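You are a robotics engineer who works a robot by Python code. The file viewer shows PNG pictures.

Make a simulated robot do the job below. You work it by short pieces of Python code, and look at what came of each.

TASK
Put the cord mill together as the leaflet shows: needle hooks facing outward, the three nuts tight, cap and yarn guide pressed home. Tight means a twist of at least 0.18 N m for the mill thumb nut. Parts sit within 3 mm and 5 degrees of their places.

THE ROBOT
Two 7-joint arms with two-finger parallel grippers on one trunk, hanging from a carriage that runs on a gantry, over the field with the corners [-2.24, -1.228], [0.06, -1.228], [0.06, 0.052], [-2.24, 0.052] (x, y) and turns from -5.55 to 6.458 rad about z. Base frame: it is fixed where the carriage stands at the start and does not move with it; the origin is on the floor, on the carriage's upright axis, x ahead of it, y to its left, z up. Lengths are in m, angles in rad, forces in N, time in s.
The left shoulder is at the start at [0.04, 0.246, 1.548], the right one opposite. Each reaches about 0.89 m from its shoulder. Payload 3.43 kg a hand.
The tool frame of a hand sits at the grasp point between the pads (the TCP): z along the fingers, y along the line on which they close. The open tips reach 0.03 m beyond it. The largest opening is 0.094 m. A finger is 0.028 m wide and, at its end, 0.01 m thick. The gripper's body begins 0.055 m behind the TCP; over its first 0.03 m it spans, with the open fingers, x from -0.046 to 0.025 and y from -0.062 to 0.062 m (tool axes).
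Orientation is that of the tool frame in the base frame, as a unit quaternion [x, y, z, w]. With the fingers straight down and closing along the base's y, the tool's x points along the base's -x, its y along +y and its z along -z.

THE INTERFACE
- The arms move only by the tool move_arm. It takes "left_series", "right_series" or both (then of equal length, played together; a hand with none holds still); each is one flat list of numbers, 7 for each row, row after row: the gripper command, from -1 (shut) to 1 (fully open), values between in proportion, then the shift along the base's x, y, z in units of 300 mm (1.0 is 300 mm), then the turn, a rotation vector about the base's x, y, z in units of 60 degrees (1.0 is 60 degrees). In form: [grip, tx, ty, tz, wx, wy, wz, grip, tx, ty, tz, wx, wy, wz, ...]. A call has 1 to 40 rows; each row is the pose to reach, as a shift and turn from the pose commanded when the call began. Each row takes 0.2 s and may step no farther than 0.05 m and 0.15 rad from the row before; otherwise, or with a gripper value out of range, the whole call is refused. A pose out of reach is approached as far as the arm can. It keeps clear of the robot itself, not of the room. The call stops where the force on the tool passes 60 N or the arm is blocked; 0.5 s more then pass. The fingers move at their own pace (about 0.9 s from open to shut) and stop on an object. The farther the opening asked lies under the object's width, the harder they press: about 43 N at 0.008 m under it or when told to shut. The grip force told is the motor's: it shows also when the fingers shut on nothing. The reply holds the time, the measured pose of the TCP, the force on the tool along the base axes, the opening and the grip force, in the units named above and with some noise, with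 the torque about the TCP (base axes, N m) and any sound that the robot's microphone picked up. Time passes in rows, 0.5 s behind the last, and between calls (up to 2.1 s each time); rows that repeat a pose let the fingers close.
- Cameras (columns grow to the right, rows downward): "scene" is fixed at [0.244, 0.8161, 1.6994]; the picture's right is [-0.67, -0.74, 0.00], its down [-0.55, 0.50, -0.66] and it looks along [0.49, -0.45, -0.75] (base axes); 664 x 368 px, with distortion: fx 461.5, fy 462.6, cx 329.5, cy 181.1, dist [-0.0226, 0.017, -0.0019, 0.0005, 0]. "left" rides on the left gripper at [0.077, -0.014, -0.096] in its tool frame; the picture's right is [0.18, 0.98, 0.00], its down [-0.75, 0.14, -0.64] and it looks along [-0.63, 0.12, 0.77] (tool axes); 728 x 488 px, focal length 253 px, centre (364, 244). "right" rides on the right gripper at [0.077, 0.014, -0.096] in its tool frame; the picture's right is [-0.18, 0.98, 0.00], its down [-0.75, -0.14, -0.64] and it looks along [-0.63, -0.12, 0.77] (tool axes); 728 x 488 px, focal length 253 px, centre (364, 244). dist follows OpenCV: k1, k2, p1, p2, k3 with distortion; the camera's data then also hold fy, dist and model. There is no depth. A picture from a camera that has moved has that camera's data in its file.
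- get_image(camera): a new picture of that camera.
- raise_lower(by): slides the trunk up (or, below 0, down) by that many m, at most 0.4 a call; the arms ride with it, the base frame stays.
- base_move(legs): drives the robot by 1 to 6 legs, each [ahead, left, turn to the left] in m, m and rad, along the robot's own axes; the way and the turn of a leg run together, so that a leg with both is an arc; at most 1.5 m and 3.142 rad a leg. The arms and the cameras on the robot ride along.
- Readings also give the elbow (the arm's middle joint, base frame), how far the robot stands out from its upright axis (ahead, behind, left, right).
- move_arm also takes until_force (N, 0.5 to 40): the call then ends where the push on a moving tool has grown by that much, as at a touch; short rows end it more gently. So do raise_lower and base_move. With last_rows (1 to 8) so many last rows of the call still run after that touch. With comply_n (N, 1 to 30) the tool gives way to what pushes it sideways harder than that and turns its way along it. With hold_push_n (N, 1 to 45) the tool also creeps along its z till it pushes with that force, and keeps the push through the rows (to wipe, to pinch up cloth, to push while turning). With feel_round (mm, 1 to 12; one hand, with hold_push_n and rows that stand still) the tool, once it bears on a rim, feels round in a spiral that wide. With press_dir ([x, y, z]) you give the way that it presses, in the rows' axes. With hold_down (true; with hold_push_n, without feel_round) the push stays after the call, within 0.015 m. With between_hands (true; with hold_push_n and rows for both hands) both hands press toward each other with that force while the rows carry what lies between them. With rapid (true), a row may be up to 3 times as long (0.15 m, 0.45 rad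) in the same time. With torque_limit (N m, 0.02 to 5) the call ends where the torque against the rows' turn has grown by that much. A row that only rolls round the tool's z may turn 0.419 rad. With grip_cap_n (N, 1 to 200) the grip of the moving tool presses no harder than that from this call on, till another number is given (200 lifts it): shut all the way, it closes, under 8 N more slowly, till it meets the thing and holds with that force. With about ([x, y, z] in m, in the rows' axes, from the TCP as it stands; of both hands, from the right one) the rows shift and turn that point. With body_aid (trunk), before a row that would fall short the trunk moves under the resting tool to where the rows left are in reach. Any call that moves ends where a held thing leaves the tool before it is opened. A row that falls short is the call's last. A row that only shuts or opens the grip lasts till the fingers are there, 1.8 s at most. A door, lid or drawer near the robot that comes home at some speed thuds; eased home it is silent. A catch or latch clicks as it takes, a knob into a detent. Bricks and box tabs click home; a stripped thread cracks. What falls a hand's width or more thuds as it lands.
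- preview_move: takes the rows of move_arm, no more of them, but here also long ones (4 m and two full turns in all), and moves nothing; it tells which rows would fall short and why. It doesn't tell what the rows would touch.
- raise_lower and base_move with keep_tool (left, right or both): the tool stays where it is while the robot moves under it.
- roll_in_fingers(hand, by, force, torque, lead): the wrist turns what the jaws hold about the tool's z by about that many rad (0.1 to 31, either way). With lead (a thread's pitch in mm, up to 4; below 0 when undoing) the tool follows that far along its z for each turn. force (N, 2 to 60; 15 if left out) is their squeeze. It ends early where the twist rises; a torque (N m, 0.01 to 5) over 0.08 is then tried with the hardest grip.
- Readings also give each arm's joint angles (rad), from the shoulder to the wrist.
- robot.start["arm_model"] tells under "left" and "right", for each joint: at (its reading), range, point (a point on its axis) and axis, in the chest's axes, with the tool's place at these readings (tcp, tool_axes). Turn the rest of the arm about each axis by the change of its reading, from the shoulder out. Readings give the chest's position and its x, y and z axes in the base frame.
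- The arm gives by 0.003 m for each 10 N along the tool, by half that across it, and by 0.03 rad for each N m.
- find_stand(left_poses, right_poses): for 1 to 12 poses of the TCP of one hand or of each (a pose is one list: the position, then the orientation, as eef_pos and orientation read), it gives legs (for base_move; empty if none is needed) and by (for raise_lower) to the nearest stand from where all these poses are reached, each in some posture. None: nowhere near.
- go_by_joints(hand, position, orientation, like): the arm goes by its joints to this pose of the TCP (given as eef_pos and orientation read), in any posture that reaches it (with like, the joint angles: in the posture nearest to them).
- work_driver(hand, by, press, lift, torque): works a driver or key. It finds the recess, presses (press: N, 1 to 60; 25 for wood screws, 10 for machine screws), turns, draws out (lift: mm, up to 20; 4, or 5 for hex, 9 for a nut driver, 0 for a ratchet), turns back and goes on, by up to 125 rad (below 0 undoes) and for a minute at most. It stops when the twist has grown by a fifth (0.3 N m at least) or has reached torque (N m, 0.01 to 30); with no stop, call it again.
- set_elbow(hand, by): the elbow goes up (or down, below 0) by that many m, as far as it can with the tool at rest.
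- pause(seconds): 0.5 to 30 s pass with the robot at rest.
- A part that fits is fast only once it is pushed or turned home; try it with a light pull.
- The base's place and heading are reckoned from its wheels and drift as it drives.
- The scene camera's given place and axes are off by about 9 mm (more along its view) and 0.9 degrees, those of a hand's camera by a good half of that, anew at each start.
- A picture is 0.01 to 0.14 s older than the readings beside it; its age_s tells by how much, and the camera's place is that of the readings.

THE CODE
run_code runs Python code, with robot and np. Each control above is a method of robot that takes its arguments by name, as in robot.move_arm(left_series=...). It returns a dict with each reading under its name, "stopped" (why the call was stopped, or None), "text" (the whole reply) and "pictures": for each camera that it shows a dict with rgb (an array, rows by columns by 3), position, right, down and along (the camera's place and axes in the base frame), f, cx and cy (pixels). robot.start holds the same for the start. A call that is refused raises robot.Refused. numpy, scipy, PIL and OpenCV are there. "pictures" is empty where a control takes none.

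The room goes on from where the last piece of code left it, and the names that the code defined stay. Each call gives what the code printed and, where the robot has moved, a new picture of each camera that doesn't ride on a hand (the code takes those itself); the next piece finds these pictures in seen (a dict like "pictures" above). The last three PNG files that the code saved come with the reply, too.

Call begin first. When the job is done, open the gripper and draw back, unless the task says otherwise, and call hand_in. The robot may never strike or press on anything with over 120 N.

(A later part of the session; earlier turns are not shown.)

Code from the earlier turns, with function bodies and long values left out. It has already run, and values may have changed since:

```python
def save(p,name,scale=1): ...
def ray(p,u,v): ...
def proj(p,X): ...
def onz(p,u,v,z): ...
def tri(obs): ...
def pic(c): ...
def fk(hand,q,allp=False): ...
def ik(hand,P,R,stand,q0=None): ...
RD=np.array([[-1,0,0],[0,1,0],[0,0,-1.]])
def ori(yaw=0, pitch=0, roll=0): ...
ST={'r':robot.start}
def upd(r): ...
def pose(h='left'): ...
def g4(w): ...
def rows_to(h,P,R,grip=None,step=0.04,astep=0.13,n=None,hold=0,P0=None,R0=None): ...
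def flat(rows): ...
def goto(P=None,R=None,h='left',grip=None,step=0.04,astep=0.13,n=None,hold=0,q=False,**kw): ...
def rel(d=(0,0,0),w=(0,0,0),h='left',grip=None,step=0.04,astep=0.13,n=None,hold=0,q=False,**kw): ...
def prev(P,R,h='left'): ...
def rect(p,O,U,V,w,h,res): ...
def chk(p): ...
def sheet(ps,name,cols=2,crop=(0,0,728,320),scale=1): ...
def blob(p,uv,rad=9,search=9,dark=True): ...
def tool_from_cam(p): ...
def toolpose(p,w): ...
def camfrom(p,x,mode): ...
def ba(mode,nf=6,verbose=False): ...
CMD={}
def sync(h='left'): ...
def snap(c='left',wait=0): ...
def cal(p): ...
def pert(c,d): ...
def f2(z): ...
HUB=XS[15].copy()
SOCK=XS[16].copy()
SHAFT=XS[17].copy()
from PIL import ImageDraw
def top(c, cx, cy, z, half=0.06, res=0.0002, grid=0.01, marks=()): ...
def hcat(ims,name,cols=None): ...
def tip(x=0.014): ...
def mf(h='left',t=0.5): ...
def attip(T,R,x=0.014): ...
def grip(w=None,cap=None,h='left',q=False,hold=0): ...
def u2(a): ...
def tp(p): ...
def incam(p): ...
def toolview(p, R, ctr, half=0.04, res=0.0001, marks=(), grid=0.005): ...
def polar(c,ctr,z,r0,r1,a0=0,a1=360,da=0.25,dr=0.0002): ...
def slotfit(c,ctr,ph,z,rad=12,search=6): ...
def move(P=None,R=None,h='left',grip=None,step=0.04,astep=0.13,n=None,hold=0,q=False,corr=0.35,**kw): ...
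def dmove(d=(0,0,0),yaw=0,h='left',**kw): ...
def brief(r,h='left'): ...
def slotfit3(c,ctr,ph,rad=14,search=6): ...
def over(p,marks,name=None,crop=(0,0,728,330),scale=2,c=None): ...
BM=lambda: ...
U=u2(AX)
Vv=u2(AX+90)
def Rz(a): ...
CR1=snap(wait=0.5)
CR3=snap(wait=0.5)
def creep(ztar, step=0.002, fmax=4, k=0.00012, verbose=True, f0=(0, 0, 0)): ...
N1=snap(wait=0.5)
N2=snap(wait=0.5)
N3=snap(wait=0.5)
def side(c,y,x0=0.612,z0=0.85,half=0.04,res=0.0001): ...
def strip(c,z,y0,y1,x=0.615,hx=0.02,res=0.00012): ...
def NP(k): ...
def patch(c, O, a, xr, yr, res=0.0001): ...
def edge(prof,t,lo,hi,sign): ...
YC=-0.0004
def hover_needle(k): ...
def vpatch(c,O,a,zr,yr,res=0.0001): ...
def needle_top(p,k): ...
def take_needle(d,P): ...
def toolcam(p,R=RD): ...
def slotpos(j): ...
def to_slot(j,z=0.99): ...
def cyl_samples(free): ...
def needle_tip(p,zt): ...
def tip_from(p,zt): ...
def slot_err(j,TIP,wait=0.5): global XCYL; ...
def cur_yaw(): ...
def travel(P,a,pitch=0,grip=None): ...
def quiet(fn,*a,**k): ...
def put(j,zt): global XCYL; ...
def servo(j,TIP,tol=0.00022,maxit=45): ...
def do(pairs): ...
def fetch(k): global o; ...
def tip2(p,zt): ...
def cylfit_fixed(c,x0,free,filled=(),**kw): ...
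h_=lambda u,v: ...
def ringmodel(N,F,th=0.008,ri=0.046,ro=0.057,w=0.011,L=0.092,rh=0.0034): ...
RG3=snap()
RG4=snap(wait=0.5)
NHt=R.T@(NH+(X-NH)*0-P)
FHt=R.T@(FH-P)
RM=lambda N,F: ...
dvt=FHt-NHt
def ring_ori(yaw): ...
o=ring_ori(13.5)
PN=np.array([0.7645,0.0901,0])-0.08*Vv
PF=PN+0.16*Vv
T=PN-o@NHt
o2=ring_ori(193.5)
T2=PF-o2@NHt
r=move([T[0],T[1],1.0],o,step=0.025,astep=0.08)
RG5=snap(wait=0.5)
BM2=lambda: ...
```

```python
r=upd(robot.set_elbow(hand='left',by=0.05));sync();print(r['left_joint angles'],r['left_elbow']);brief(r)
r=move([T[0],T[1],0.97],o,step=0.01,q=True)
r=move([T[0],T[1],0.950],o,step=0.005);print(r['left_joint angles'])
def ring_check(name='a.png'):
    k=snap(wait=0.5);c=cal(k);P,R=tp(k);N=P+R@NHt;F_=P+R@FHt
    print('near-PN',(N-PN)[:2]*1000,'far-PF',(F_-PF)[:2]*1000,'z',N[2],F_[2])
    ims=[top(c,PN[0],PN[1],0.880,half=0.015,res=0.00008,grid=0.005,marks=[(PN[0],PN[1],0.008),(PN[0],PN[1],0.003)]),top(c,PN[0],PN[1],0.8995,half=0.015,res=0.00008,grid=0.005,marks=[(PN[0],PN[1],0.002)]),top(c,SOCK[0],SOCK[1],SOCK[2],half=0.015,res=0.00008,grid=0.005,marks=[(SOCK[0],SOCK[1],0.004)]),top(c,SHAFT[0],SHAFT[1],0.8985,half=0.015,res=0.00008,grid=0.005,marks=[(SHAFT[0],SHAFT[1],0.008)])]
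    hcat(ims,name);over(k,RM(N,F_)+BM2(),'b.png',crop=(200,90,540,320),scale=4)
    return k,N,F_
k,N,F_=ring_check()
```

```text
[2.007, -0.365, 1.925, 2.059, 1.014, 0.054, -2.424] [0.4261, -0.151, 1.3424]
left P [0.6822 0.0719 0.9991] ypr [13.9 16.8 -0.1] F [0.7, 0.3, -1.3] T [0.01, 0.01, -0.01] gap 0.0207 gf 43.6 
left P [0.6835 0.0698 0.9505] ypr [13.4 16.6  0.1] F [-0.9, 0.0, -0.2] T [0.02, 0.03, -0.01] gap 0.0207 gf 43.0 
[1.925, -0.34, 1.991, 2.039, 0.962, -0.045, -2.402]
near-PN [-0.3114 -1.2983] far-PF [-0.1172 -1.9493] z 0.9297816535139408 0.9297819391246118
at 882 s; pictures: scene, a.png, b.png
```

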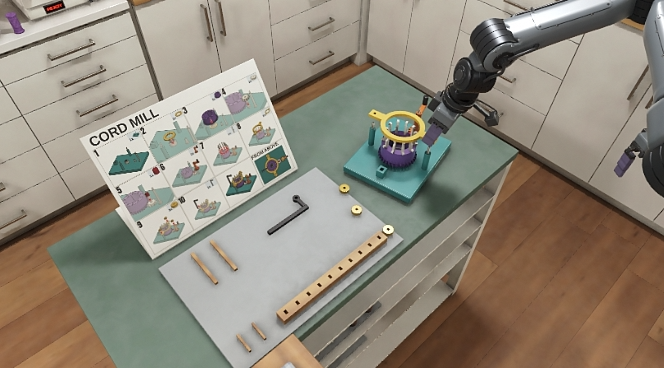

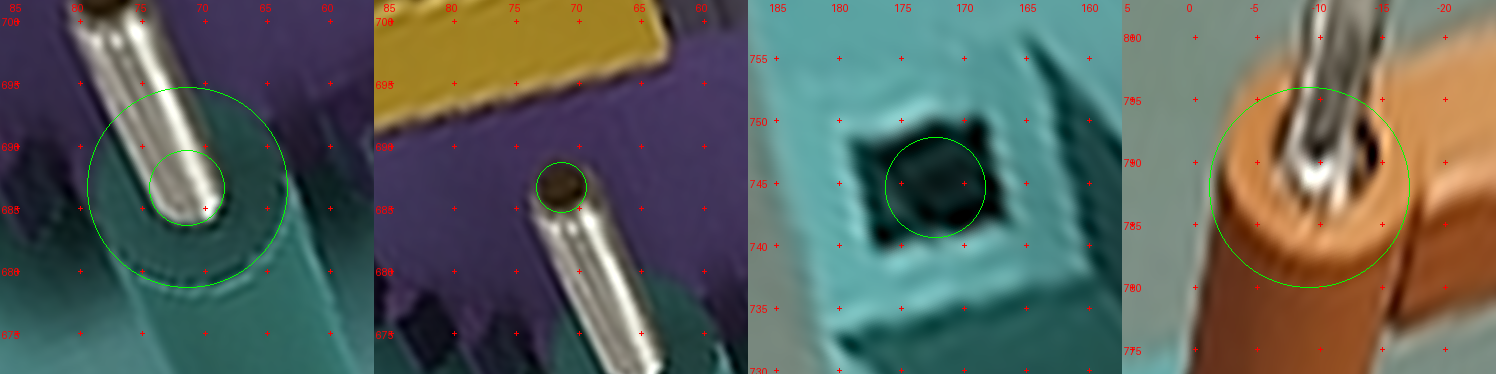

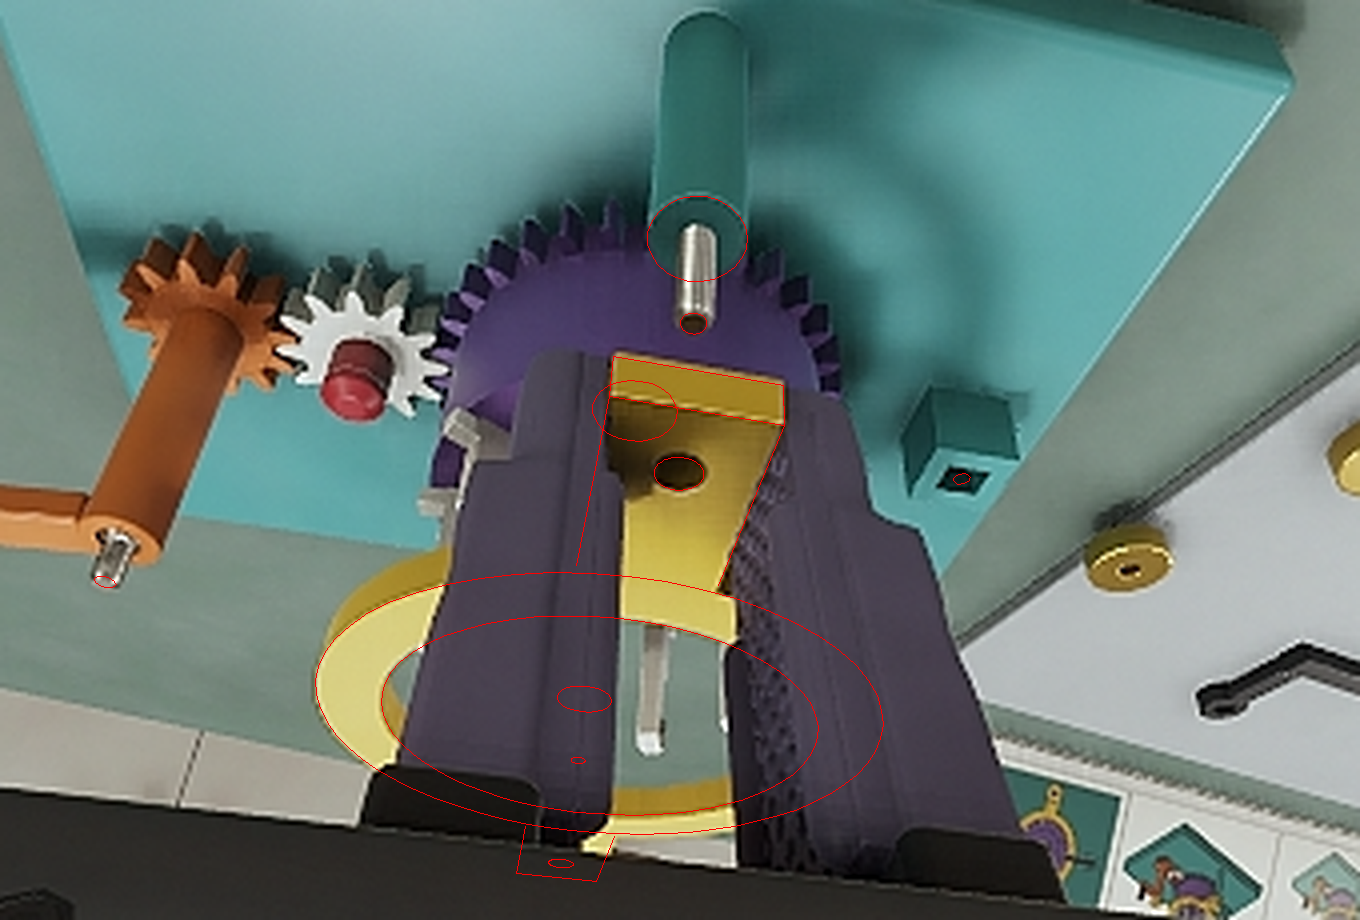

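```python
def ringview(k,x0,y0,half,res):
    # view in the ring's top plane: x from the near hole toward the far one
    q=incam(k);ex=dvt/np.linalg.norm(dvt);ey=np.array([0,1.,0]);ey-=ex*(ey@ex);ey/=np.linalg.norm(ey);ez=np.cross(ex,ey);M=np.array([ex,ey,ez])
    q['position']=M@(q['position']-NHt)
    for kk in ['right','down','along']: q[kk]=M@q[kk]
    return top(q,x0,y0,0,half,res,0.005,[(0.08,0,0.055),(0.08,0,0.0428),(0,0,0.0033),(0.16,0,0.0033)])
hcat([ringview(RG4,0.135,0,0.03,0.00012),ringview(RG4,0.08,-0.045,0.03,0.00012),ringview(RG4,0.012,0,0.03,0.00012),ringview(k,0.135,0,0.03,0.00012),ringview(k,0.08,-0.045,0.03,0.00012),ringview(RG3,0.135,0,0.03,0.00012)],'a.png',3)
```

```text
at 882 s; pictures: a.png
```

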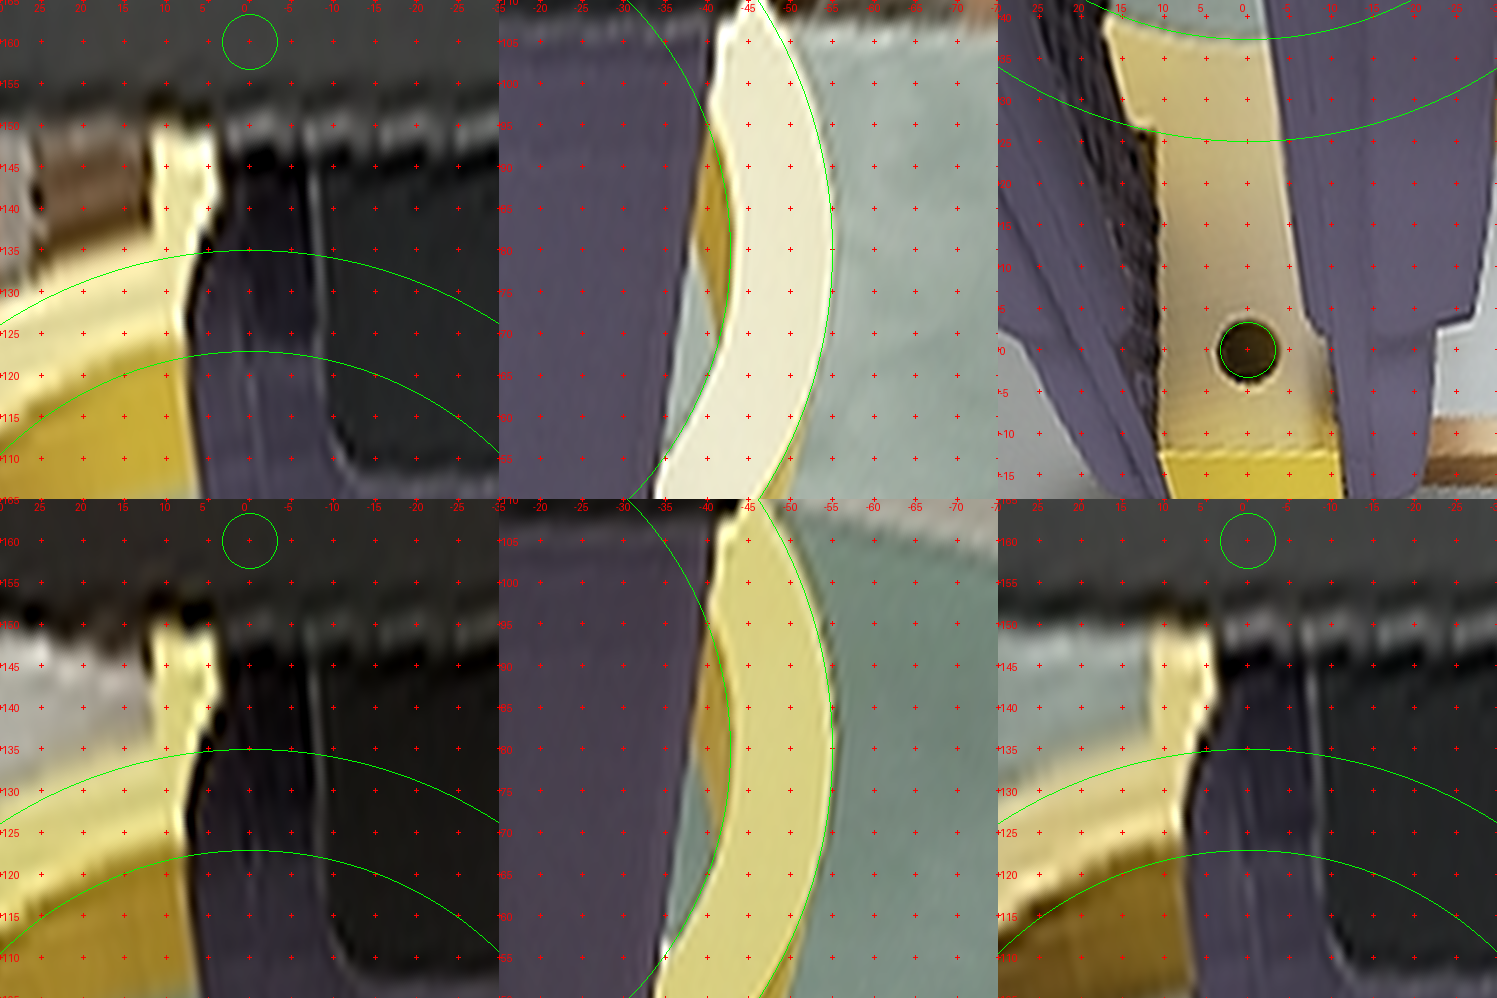

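```python
r=dmove([0.0003,0.0013,-0.003],yaw=0.24,q=True)
ok,F=creep(0.9305,step=0.002,fmax=1.5)
k,N,F_=ring_check()
```

```text
z 0.9441 [-0.   0.2 -0.5] [-0.01, 0.07, 0.01] 
  z 0.9437 [-0.2 -0.1 -0.3] [-0.03, 0.05, 0.02] 
  z 0.9405 [ 0.3 -0.5 -0.3] [-0.02, 0.01, -0.01] 
  z 0.9398 [ 0.   0.5 -0.3] [0.01, 0.05, -0.02] 
  z 0.9368 [ 0.  -0.3 -0.6] [-0.01, 0.02, -0.01] 
  z 0.9357 [ 0.2 -0.1 -0.7] [0.0, 0.04, -0.01] 
  z 0.9334 [ 0.3  0.  -0.7] [-0.03, 0.03, 0.01] 
  z 0.9315 [-0.3 -0.3 -0.1] [-0.04, 0.03, -0.04] 
  z 0.9314 [ 0.6 -0.2  0. ] [0.0, 0.05, 0.01] 
near-PN [ 0.1506 -0.4917] far-PF [0.0649 0.0234] z 0.9099204644699365 0.9095308490899656
at 890 s; pictures: scene, a.png, b.png
```

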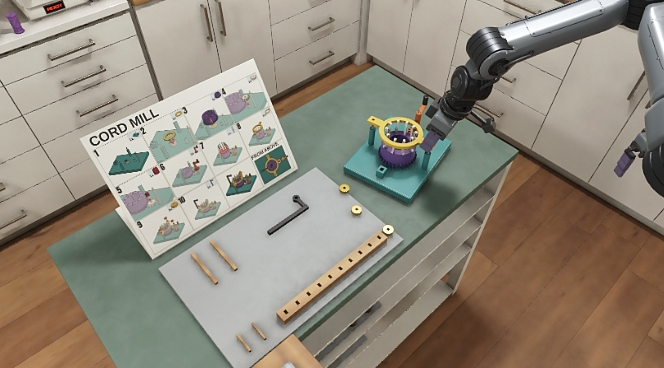

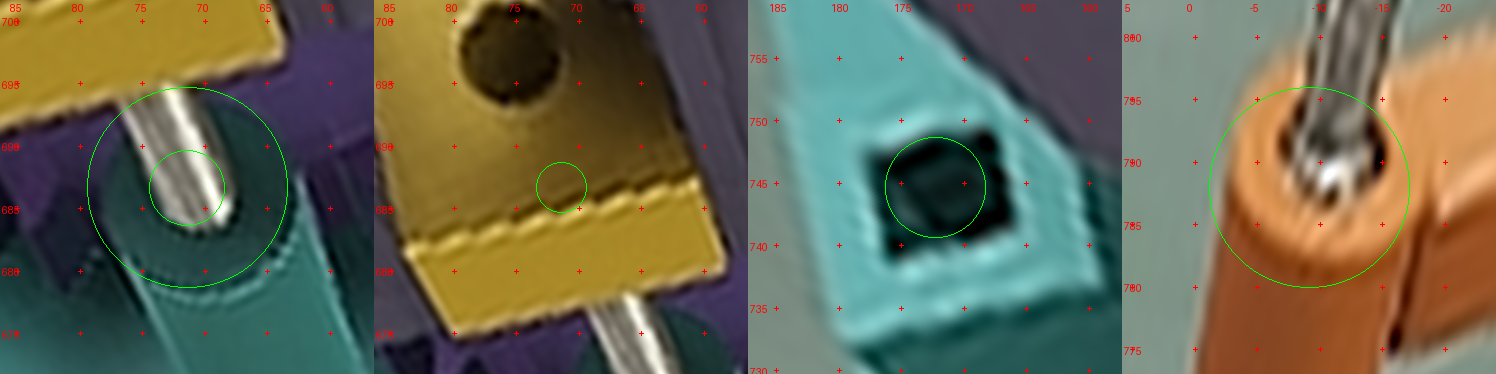

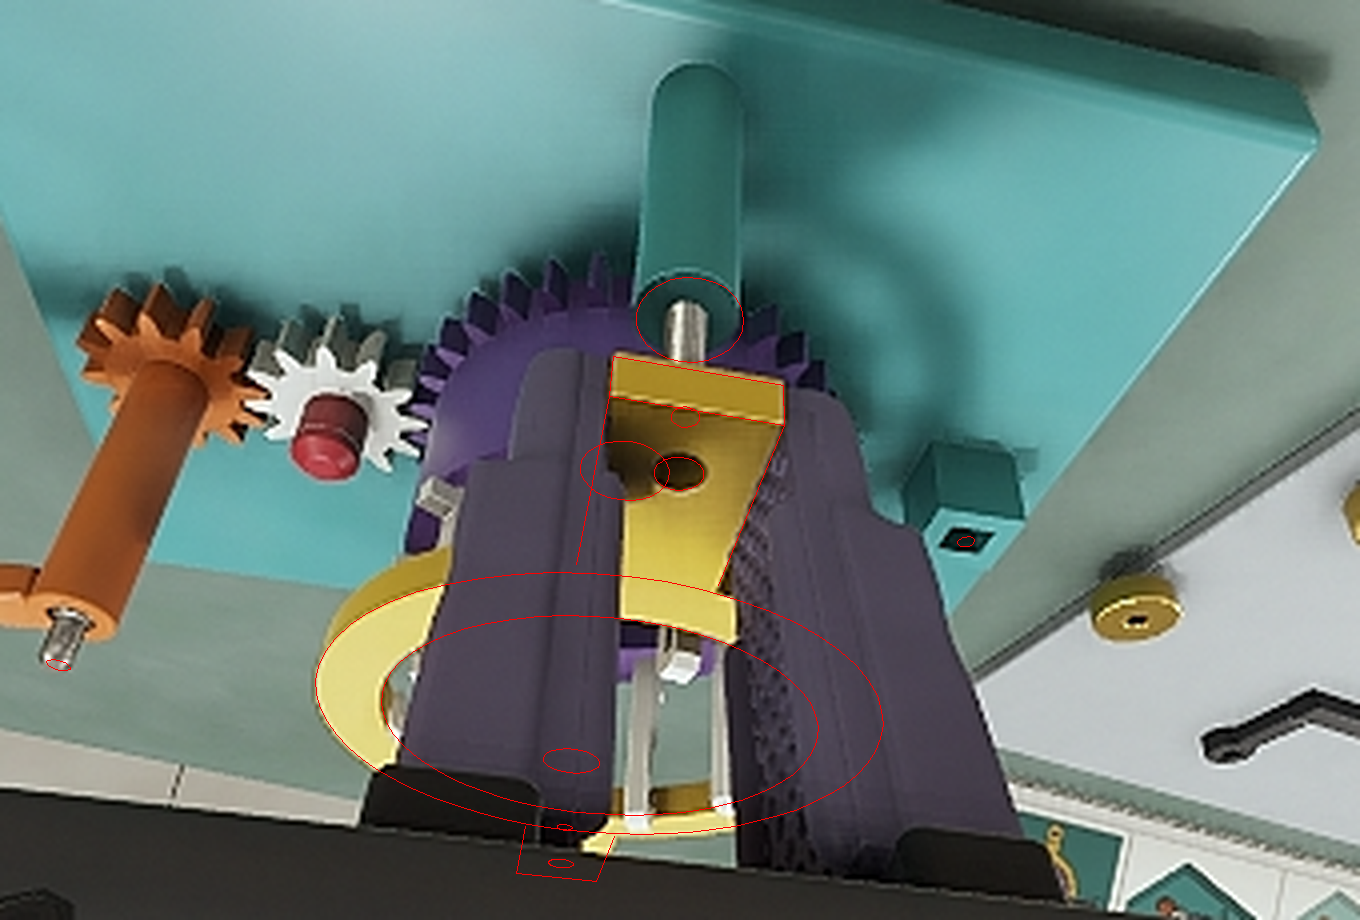

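```python
r=dmove([-0.0005,-0.0002,-0.001],yaw=-0.12,q=True)
ok,F=creep(0.919,step=0.001,fmax=1.0,f0=(0,0,-0.4))
if ok: ok,F=creep(0.904,step=0.0015,fmax=2.0,f0=(0,0,-0.4))
k,N,F_=ring_check()
```

```text
z 0.9294 [-0.  -0.2  0.1] [-0.01, 0.04, -0.01] 
  z 0.9264 [-0.3 -0.6  0.2] [0.01, -0.01, -0.05] 
  z 0.9276 [ 0.4 -1.  -0.2] [-0.05, 0.08, -0.19] 
  z 0.9275 [ 0.3 -2.6  0.2] [-0.06, 0.02, -0.19] 
  z 0.9237 [ 1.1 -2.2  0.4] [-0.04, -0.06, -0.21] 
  z 0.9239 [ 0.1 -1.   0.3] [-0.02, -0.02, -0.13] 
  z 0.9240 [ 0.5 -0.4  0.3] [-0.03, -0.01, -0.06] 
  z 0.9216 [0.1 0.1 0.2] [0.03, 0.04, -0.06] 
  z 0.9209 [ 0.1 -0.  -0.3] [-0.03, 0.02, -0.07] 
  z 0.9203 [ 0.   0.2 -0.2] [-0.01, 0.02, -0.06] 
  z 0.9204 [-0.1 -0.1 -0.1] [0.0, 0.07, -0.01] 
  z 0.9182 [ 0.1 -0.   0.1] [-0.07, 0.07, -0.01] 
  z 0.9162 [ 0.6 -0.2  0.2] [0.0, 0.07, -0.04] 
  z 0.9144 [-0.1  0.2 -0.2] [0.0, 0.04, -0.01] 
  z 0.9126 [ 0.  -0.1 -0.1] [-0.02, 0.05, 0.0] 
  z 0.9126 [ 0.4 -0.2 -0.6] [0.03, 0.04, -0.02] 
  z 0.9116 [ 0.  -0.   0.2] [-0.01, 0.03, 0.0] 
  z 0.9094 [ 0.2 -0.4 -0.1] [0.0, 0.02, -0.02] 
  z 0.9092 [-0.3 -0.2  1.5] [0.0, 0.02, -0.01] 
  z 0.9092 [-1.3 -0.6  5.9] [-0.03, 0.07, -0.03] 
near-PN [-0.1956 -0.7596] far-PF [-0.1518 -0.7789] z 0.8877282338034899 0.8874895307319737
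at 906 s; pictures: scene, a.png, b.png
```

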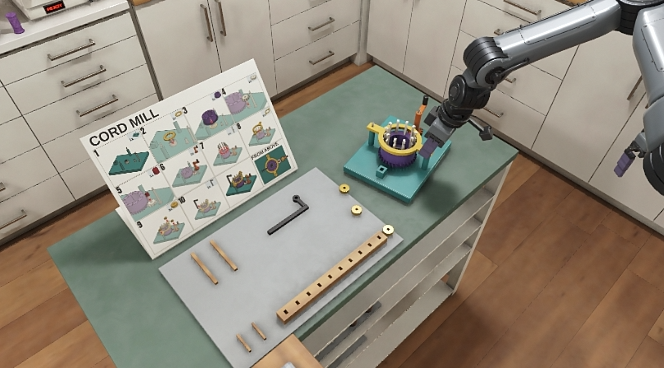

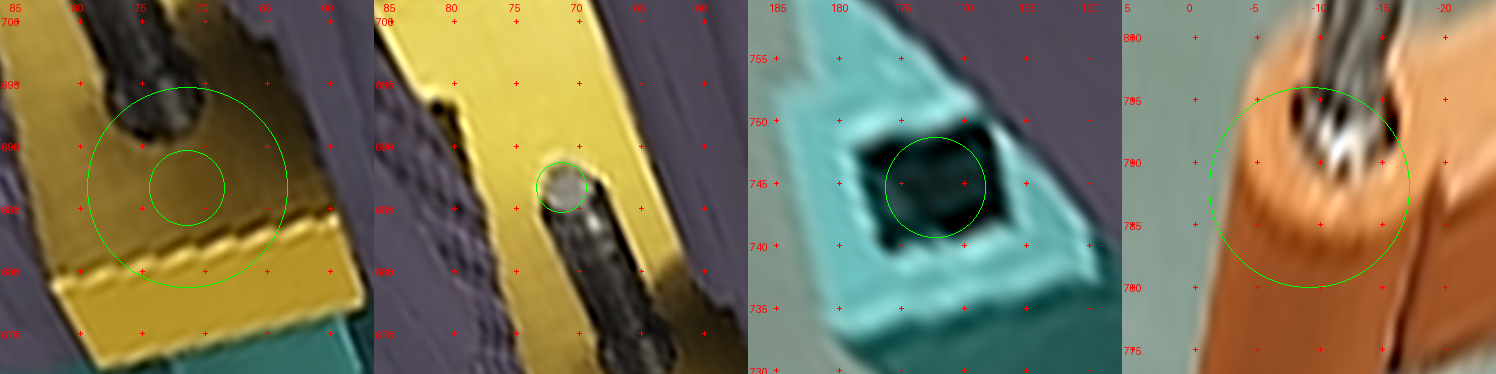

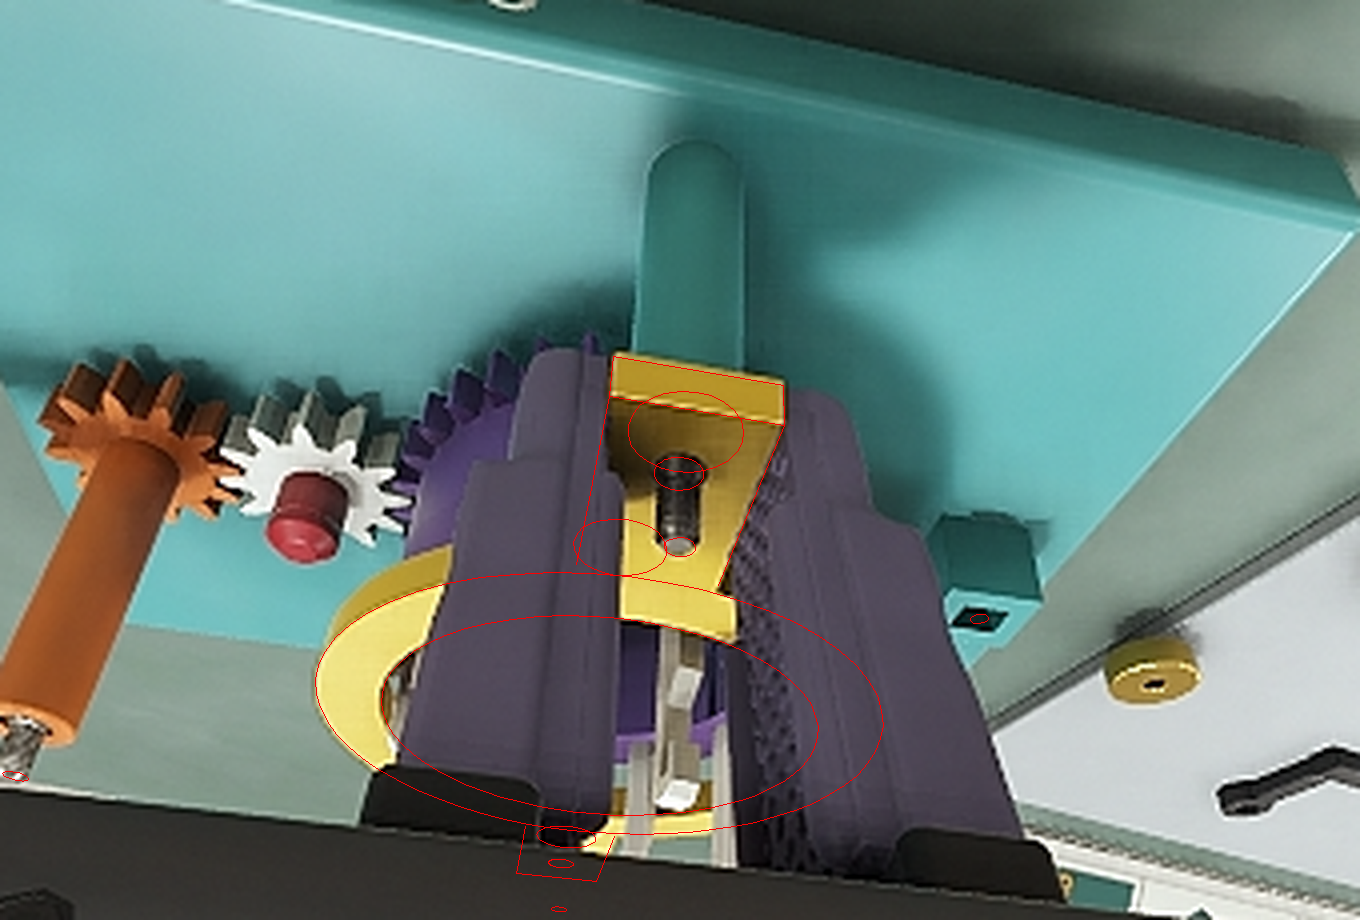

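```python
r=dmove([0,0,0.0015],q=True)
r=grip(0.036,cap=200,q=True)
r=dmove([0,0,0.06],step=0.01,q=True)
r=move([0.80,0.08,1.0],ori(13.5,0),grip=1.0,q=True)
M1=snap(wait=0.5);c=cal(M1)
r=move([0.765,0.10,1.0],ori(103.5,0),q=True)
M2=snap(wait=0.5)
sheet([M1,M2],'a.png',cols=1,crop=(120,0,608,240),scale=3)
```

```text
at 914 s; pictures: scene, a.png
```

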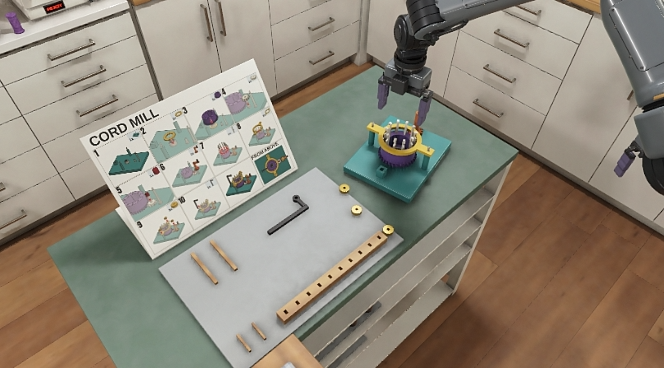

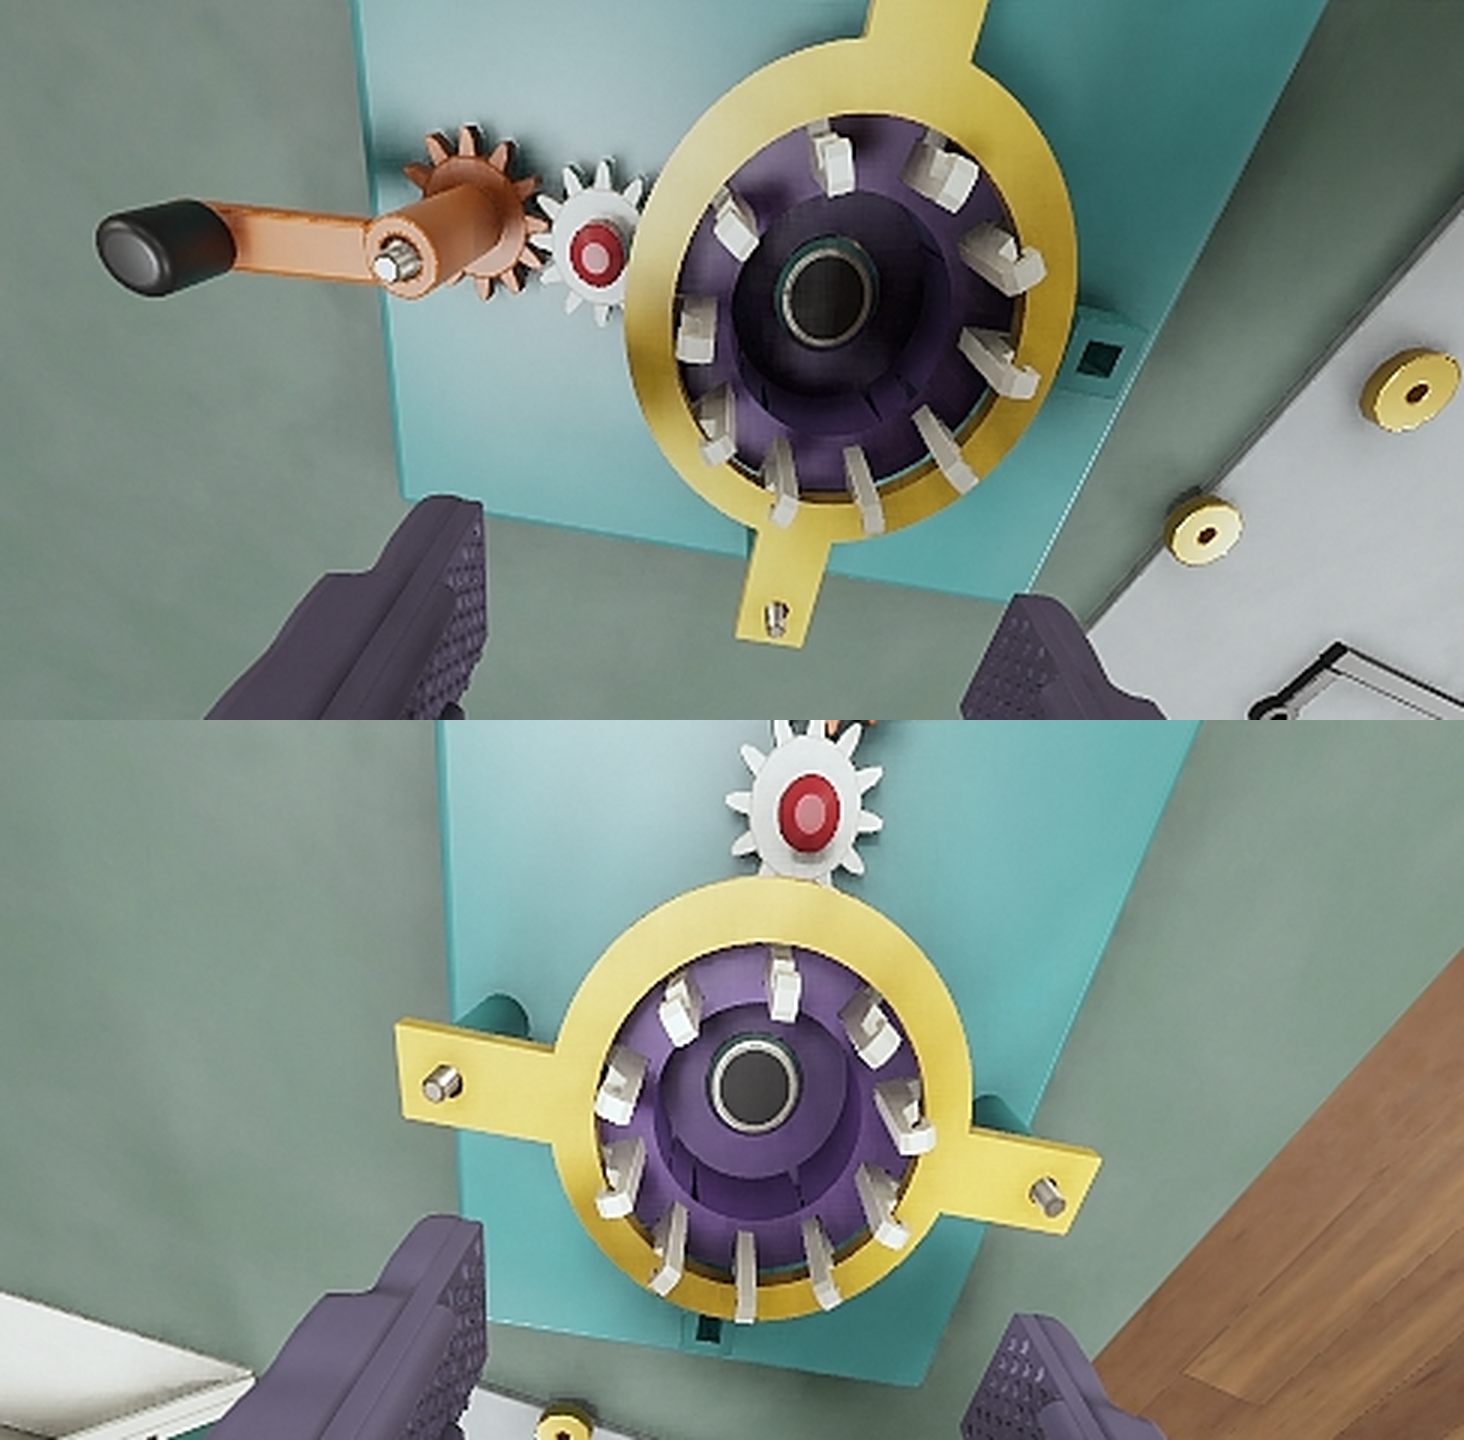

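```python
def fcam(gap,s):
    q=incam(M1);q['position']=q['position']-np.array([0,s*gap/2,0]);return q
for nm,s,obs in [('L step outer',-1,[(.0939,456,383),(.0001,688,419),(.0493,568,401)]),('L upper outer',-1,[(.0939,415,437),(.0001,680,462),(.0493,548,452)]),('L root outer',-1,[(.0939,335,530),(.0001,671,572),(.0493,499,551)]),('L block',-1,[(.0939,316,532),(.0001,665,573),(.0493,485,551)]),('R step outer',1,[(.0939,1007,466),(.0001,812,436),(.0493,920,452)]),('R step inner',1,[(.0939,981,460),(.0001,787,430),(.0493,893,446)])]:
    print(nm,tri([(fcam(g,s),*h_(u,v)) for g,u,v in obs]))
print('knob',tri([(cal(M1),120+127/3,255/3),(cal(RG5),180+17/3.5,20+613/3.5)]))
print('nutC',tri([(cal(N1),*h_(977,95)),(cal(N2),*h_(816,118)),(cal(N3),*h_(466,228))]))
print('nutB',tri([(cal(N1),*h_(665,80)),(cal(N2),*h_(507,94)),(cal(M1),120+1416/3,393/3)]))
print('nutA',tri([(cal(CR3),*h_(769,426)),(cal(CR1),*h_(720,125)),(cal(M1),120+1207/3,536/3)]))
```

```text
L step outer (array([ 0.015 , -0.0143, -0.0024]), [0.0001, 0.0001, 0.0002])
L upper outer (array([ 0.0144, -0.0146, -0.0186]), [0.001, 0.0013, 0.0005])
L root outer (array([ 0.015 , -0.0143, -0.0437]), [0.0002, 0.0002, 0.0002])
L block (array([ 0.0166, -0.0153, -0.0454]), [0.0002, 0.0002, 0.0003])
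R step outer (array([ 0.0149,  0.0134, -0.0012]), [0.0003, 0.0002, 0.0005])
R step inner (array([0.0141, 0.008 , 0.0008]), [0.0002, 0.0001, 0.0003])
knob (array([ 0.8019, -0.0503,  0.923 ]), [0.0001, 0.0001])
nutC (array([0.6185, 0.2807, 0.8198]), [0.0, 0.0001, 0.0001])
nutB (array([0.7093, 0.2937, 0.8202]), [0.0002, 0.0007, 0.0006])
nutA (array([0.779 , 0.2688, 0.8214]), [0.0004, 0.0008, 0.0007])
at 914 s; pictures: none, as the robot has not moved
```

```python
NUTS=[np.array([0.7093,0.2937,0.8202]),np.array([0.779,0.2688,0.8202]),np.array([0.6185,0.2807,0.8202])]
def nut_hover(N,yaw,w=0.04):
    o=ori(yaw,0);T=N-o@np.array([0,YC,0])
    P0=CMD['left'][0]
    if P0[2]<0.975: move([P0[0],P0[1],0.985],None,q=True)
    travel([T[0],T[1],0.985],yaw,grip=g4(w))
    move([T[0],T[1],0.88],o,q=True,step=0.03)
    move([T[0],T[1],0.862],o,q=True,step=0.01)
    k=snap(wait=0.5);P,R=tp(k);print(P)
    top(cal(k),N[0],N[1],N[2],half=0.02,res=0.00006,grid=0.005,marks=[(N[0],N[1],0.013),(N[0],N[1],0.0033)]).save('a.png')
    return k,P,o
k,P,o=nut_hover(NUTS[0],120)
```

```text
[0.7084 0.2942 0.861 ]
at 919 s; pictures: scene, a.png
```

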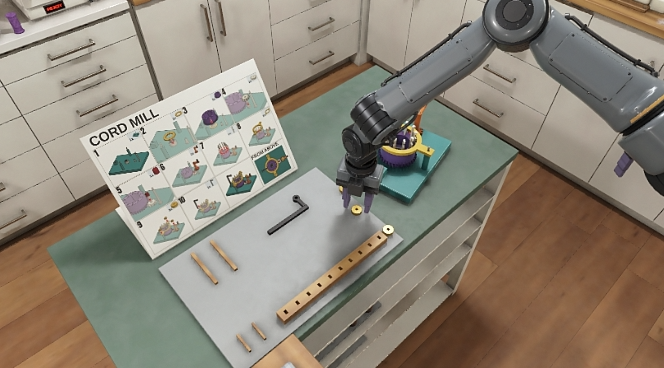

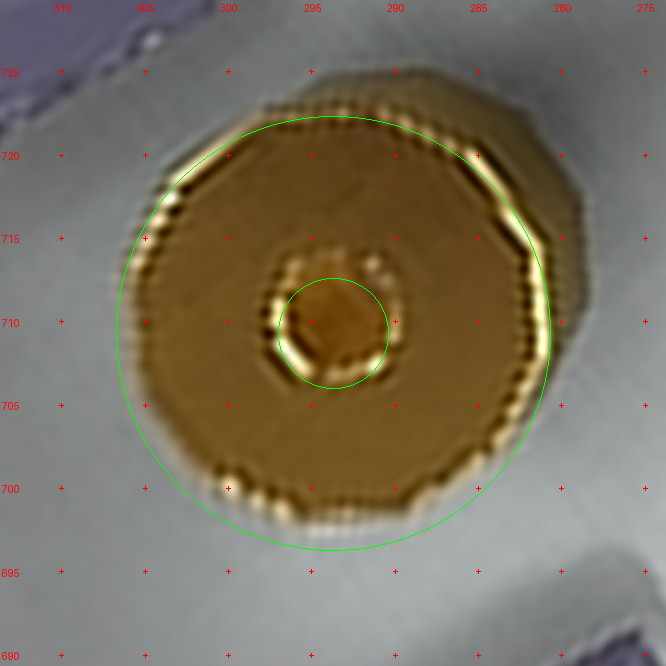

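```python
def nut_take(X,P,o,zt=0.8115):
    d=np.array([X[0],X[1],zt+0.03])-o@np.array([0,YC,0])-P;print(d)
    r=dmove(d,step=0.003,until_force=3,q=True)
    if r['stopped']: return
    r=grip(None,cap=25);print(mf());k1=snap();Pk=tp(k1)[0];print(Pk)
    r=dmove([0,0,0.03],step=0.01,q=True);k2=snap(wait=0.5)
    toolview(k2,RD,[0,0,0.8202-Pk[2]],half=0.02,res=0.00006,marks=[(0,YC,0.0127),(0,YC,0.0036)]).save('a.png')
    return Pk[2],k2
ZN,k2=nut_take([0.7104,0.2935],P,o)
```

```text
[ 0.0016 -0.0009 -0.0195]
left P [0.7103 0.2931 0.8441] ypr [120.2  -0.1  -0.2] F [-1.0, -0.3, 0.7] T [0.01, 0.01, 0.05] gap 0.0233 gf 24.2 
[0.03 0.17 0.03]
[0.7108 0.2923 0.844 ]
at 924 s; pictures: scene, a.png
```

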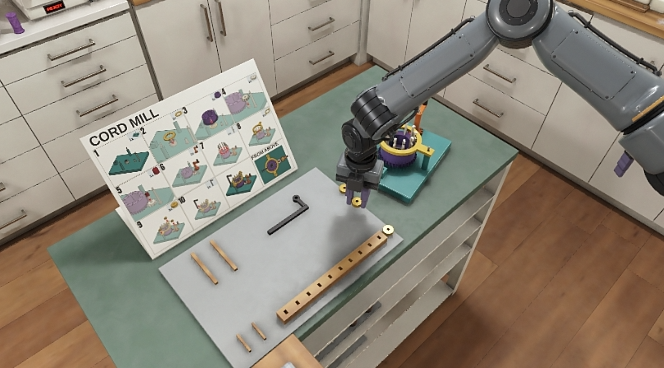

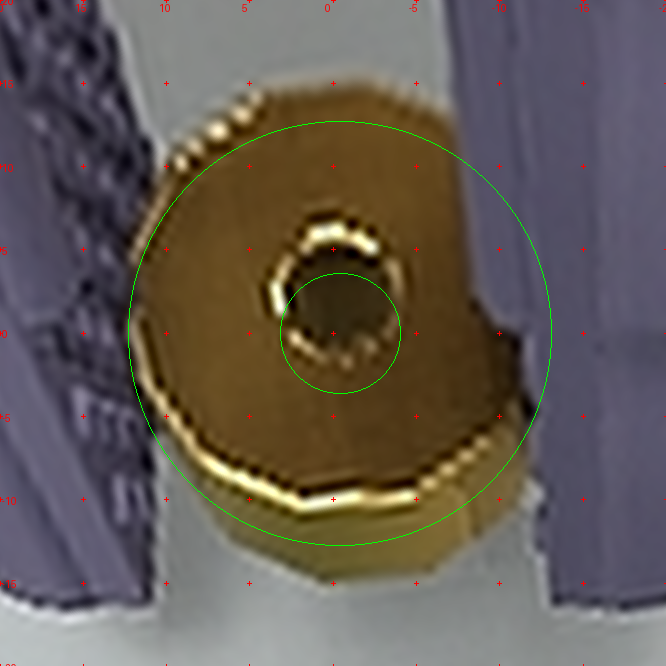

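```python
def nut_inhand(k,zt):
    c=toolcam(k);X0=np.array([0.001,YC,-zt]);b=blob(c,proj(c,X0),rad=11,search=8)
    return None if b is None else onz(c,*b,-zt)
print(nut_inhand(k2,ZN-0.8202))
r=dmove([0,0,-0.025],step=0.01,q=True)
r=dmove([0,0,-0.009],step=0.001,until_force=3);zc=r['left_eef_pos'][2]
r=grip(0.033,cap=200,q=True)
d=0.0023*u2(120)
r=dmove([d[0],d[1],-0.002],q=True)
k=snap(wait=0.5);P,R=tp(k);print(P)
toolview(k,RD,[0,0,0.8202-P[2]],half=0.02,res=0.00006,marks=[(0,YC,0.0124),(0,YC,0.0036)]).save('a.png')
```

```text
[ 0.0022 -0.0003 -0.0238]
left P [0.7112 0.2933 0.8452] ypr [120.2  -0.2  -0.1] F [0.5, -0.1, -0.9] T [0.01, 0.01, 0.02] gap 0.0232 gf 23.8 STOP stopped in row 8 (left hand): the force on the tool changed by as much as was asked; the commanded pose now li
[0.7103 0.294  0.8411]
at 929 s; pictures: scene, a.png
```

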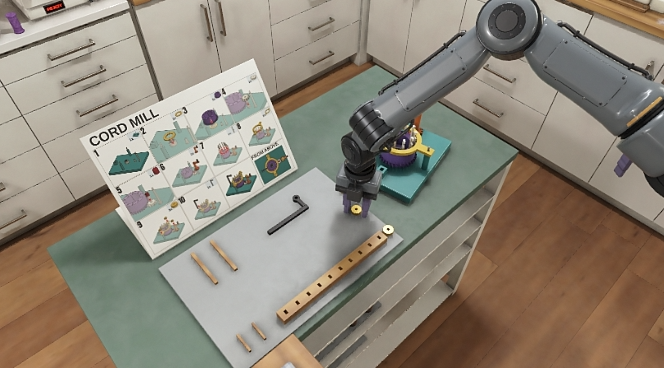

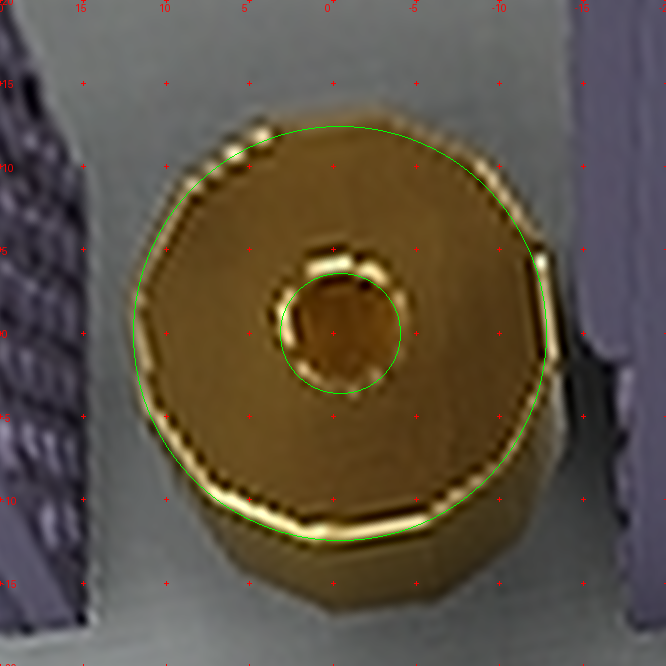

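```python
r=grip(None,cap=25,q=True);ZN=0.8415
r=dmove([0,0,0.03],step=0.01,q=True);k2=snap(wait=0.5)
NI=nut_inhand(k2,ZN-0.8205);print(NI)
def over_stud(S,yaw,NI,zb):
    o=ori(yaw,0);T=S-Rz(yaw)@NI
    P0=CMD['left'][0];move([P0[0],P0[1],0.99],None,q=True)
    travel([T[0],T[1],0.99],yaw)
    r=move([T[0],T[1],S[2]+zb+0.03],o,q=True,step=0.015);print(r['left_joint angles'])
    return o
def stud_check(S,yaw,NI,name='a.png',zl=0.8876):
    k=snap(wait=0.5);P,R=tp(k);c=cal(k);N=P+R@RD.T@NI;print('nut - stud',(N-S)[:2]*1000,'z',P[2])
    sq=[[S[0],S[1],zl]+a*Vv*np.sign((S-HUB)@Vv)+b*U for a,b in [(-0.024,-0.011),(0.012,-0.011),(0.012,0.011),(-0.024,0.011)]]
    im2=top(c,S[0],S[1],zl,half=0.025,res=0.00008,grid=0.005,marks=[(S[0],S[1],0.0033),(S[0],S[1],0.008)]);d=ImageDraw.Draw(im2)
    if zl<0.89: d.line([((S[1]+0.025-q[1])/0.00008,(S[0]+0.025-q[0])/0.00008) for q in sq],fill=(0,255,0))
    hcat([top(c,S[0],S[1],S[2],half=0.015,res=0.00005,grid=0.005,marks=[(S[0],S[1],0.002)]),im2],name)
    return N-S
SN=np.array([0.6864,0.0709,0.8995]);SF=SN+0.16*Vv;SC=np.array([SHAFT[0],SHAFT[1]-0.0003,0.910])
ZB=ZN-0.8082
o=over_stud(SN,60,NI,ZB)
e=stud_check(SN,60,NI)
```

```text
[ 0.0005 -0.0003 -0.021 ]
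[2.087, -0.106, 2.142, 1.84, 0.949, 0.37, -1.618]
nut - stud [-0.6947 -2.7002] z 0.9618939835837541
at 936 s; pictures: scene, a.png
```

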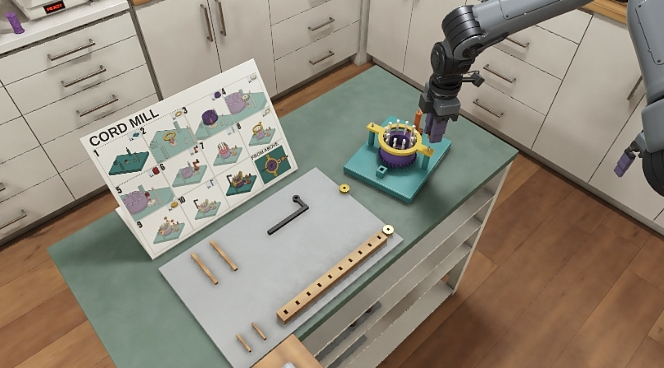

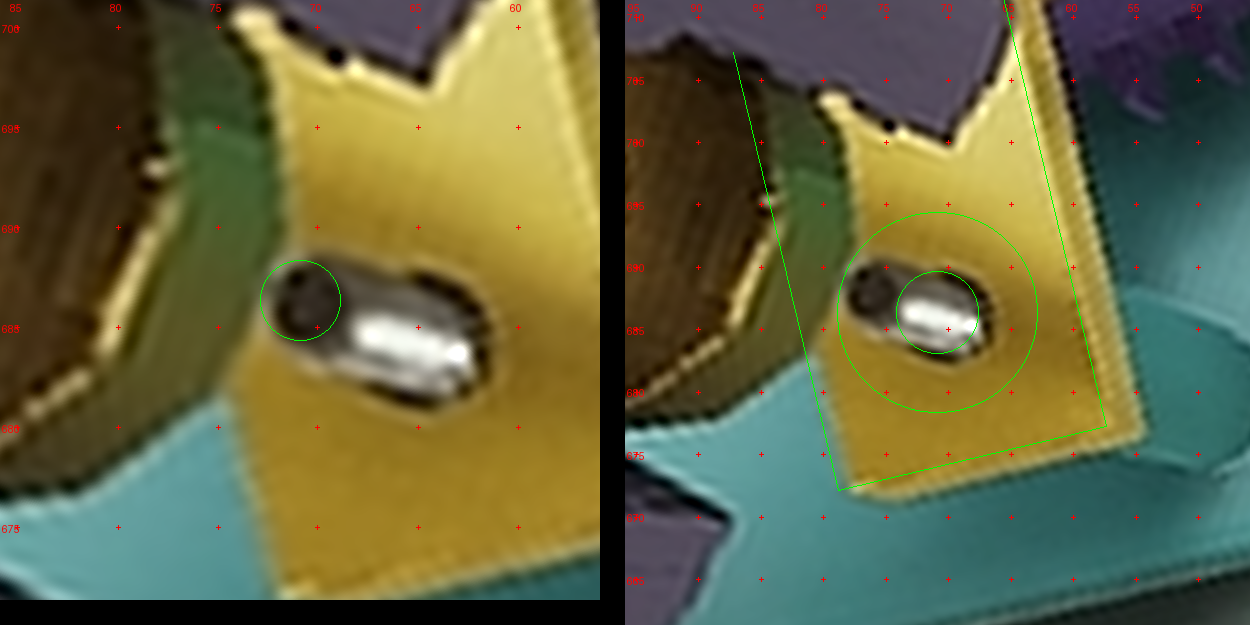

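```python
r=dmove([0.0005,0.002,-0.015],q=True,step=0.005)
r=dmove([0,0,-0.011],q=True,step=0.003,until_force=3)
e=stud_check(SN,60,NI)
```

```text
nut - stud [1.6204 0.6564] z 0.9357514363290346
at 939 s; pictures: scene, a.png
```

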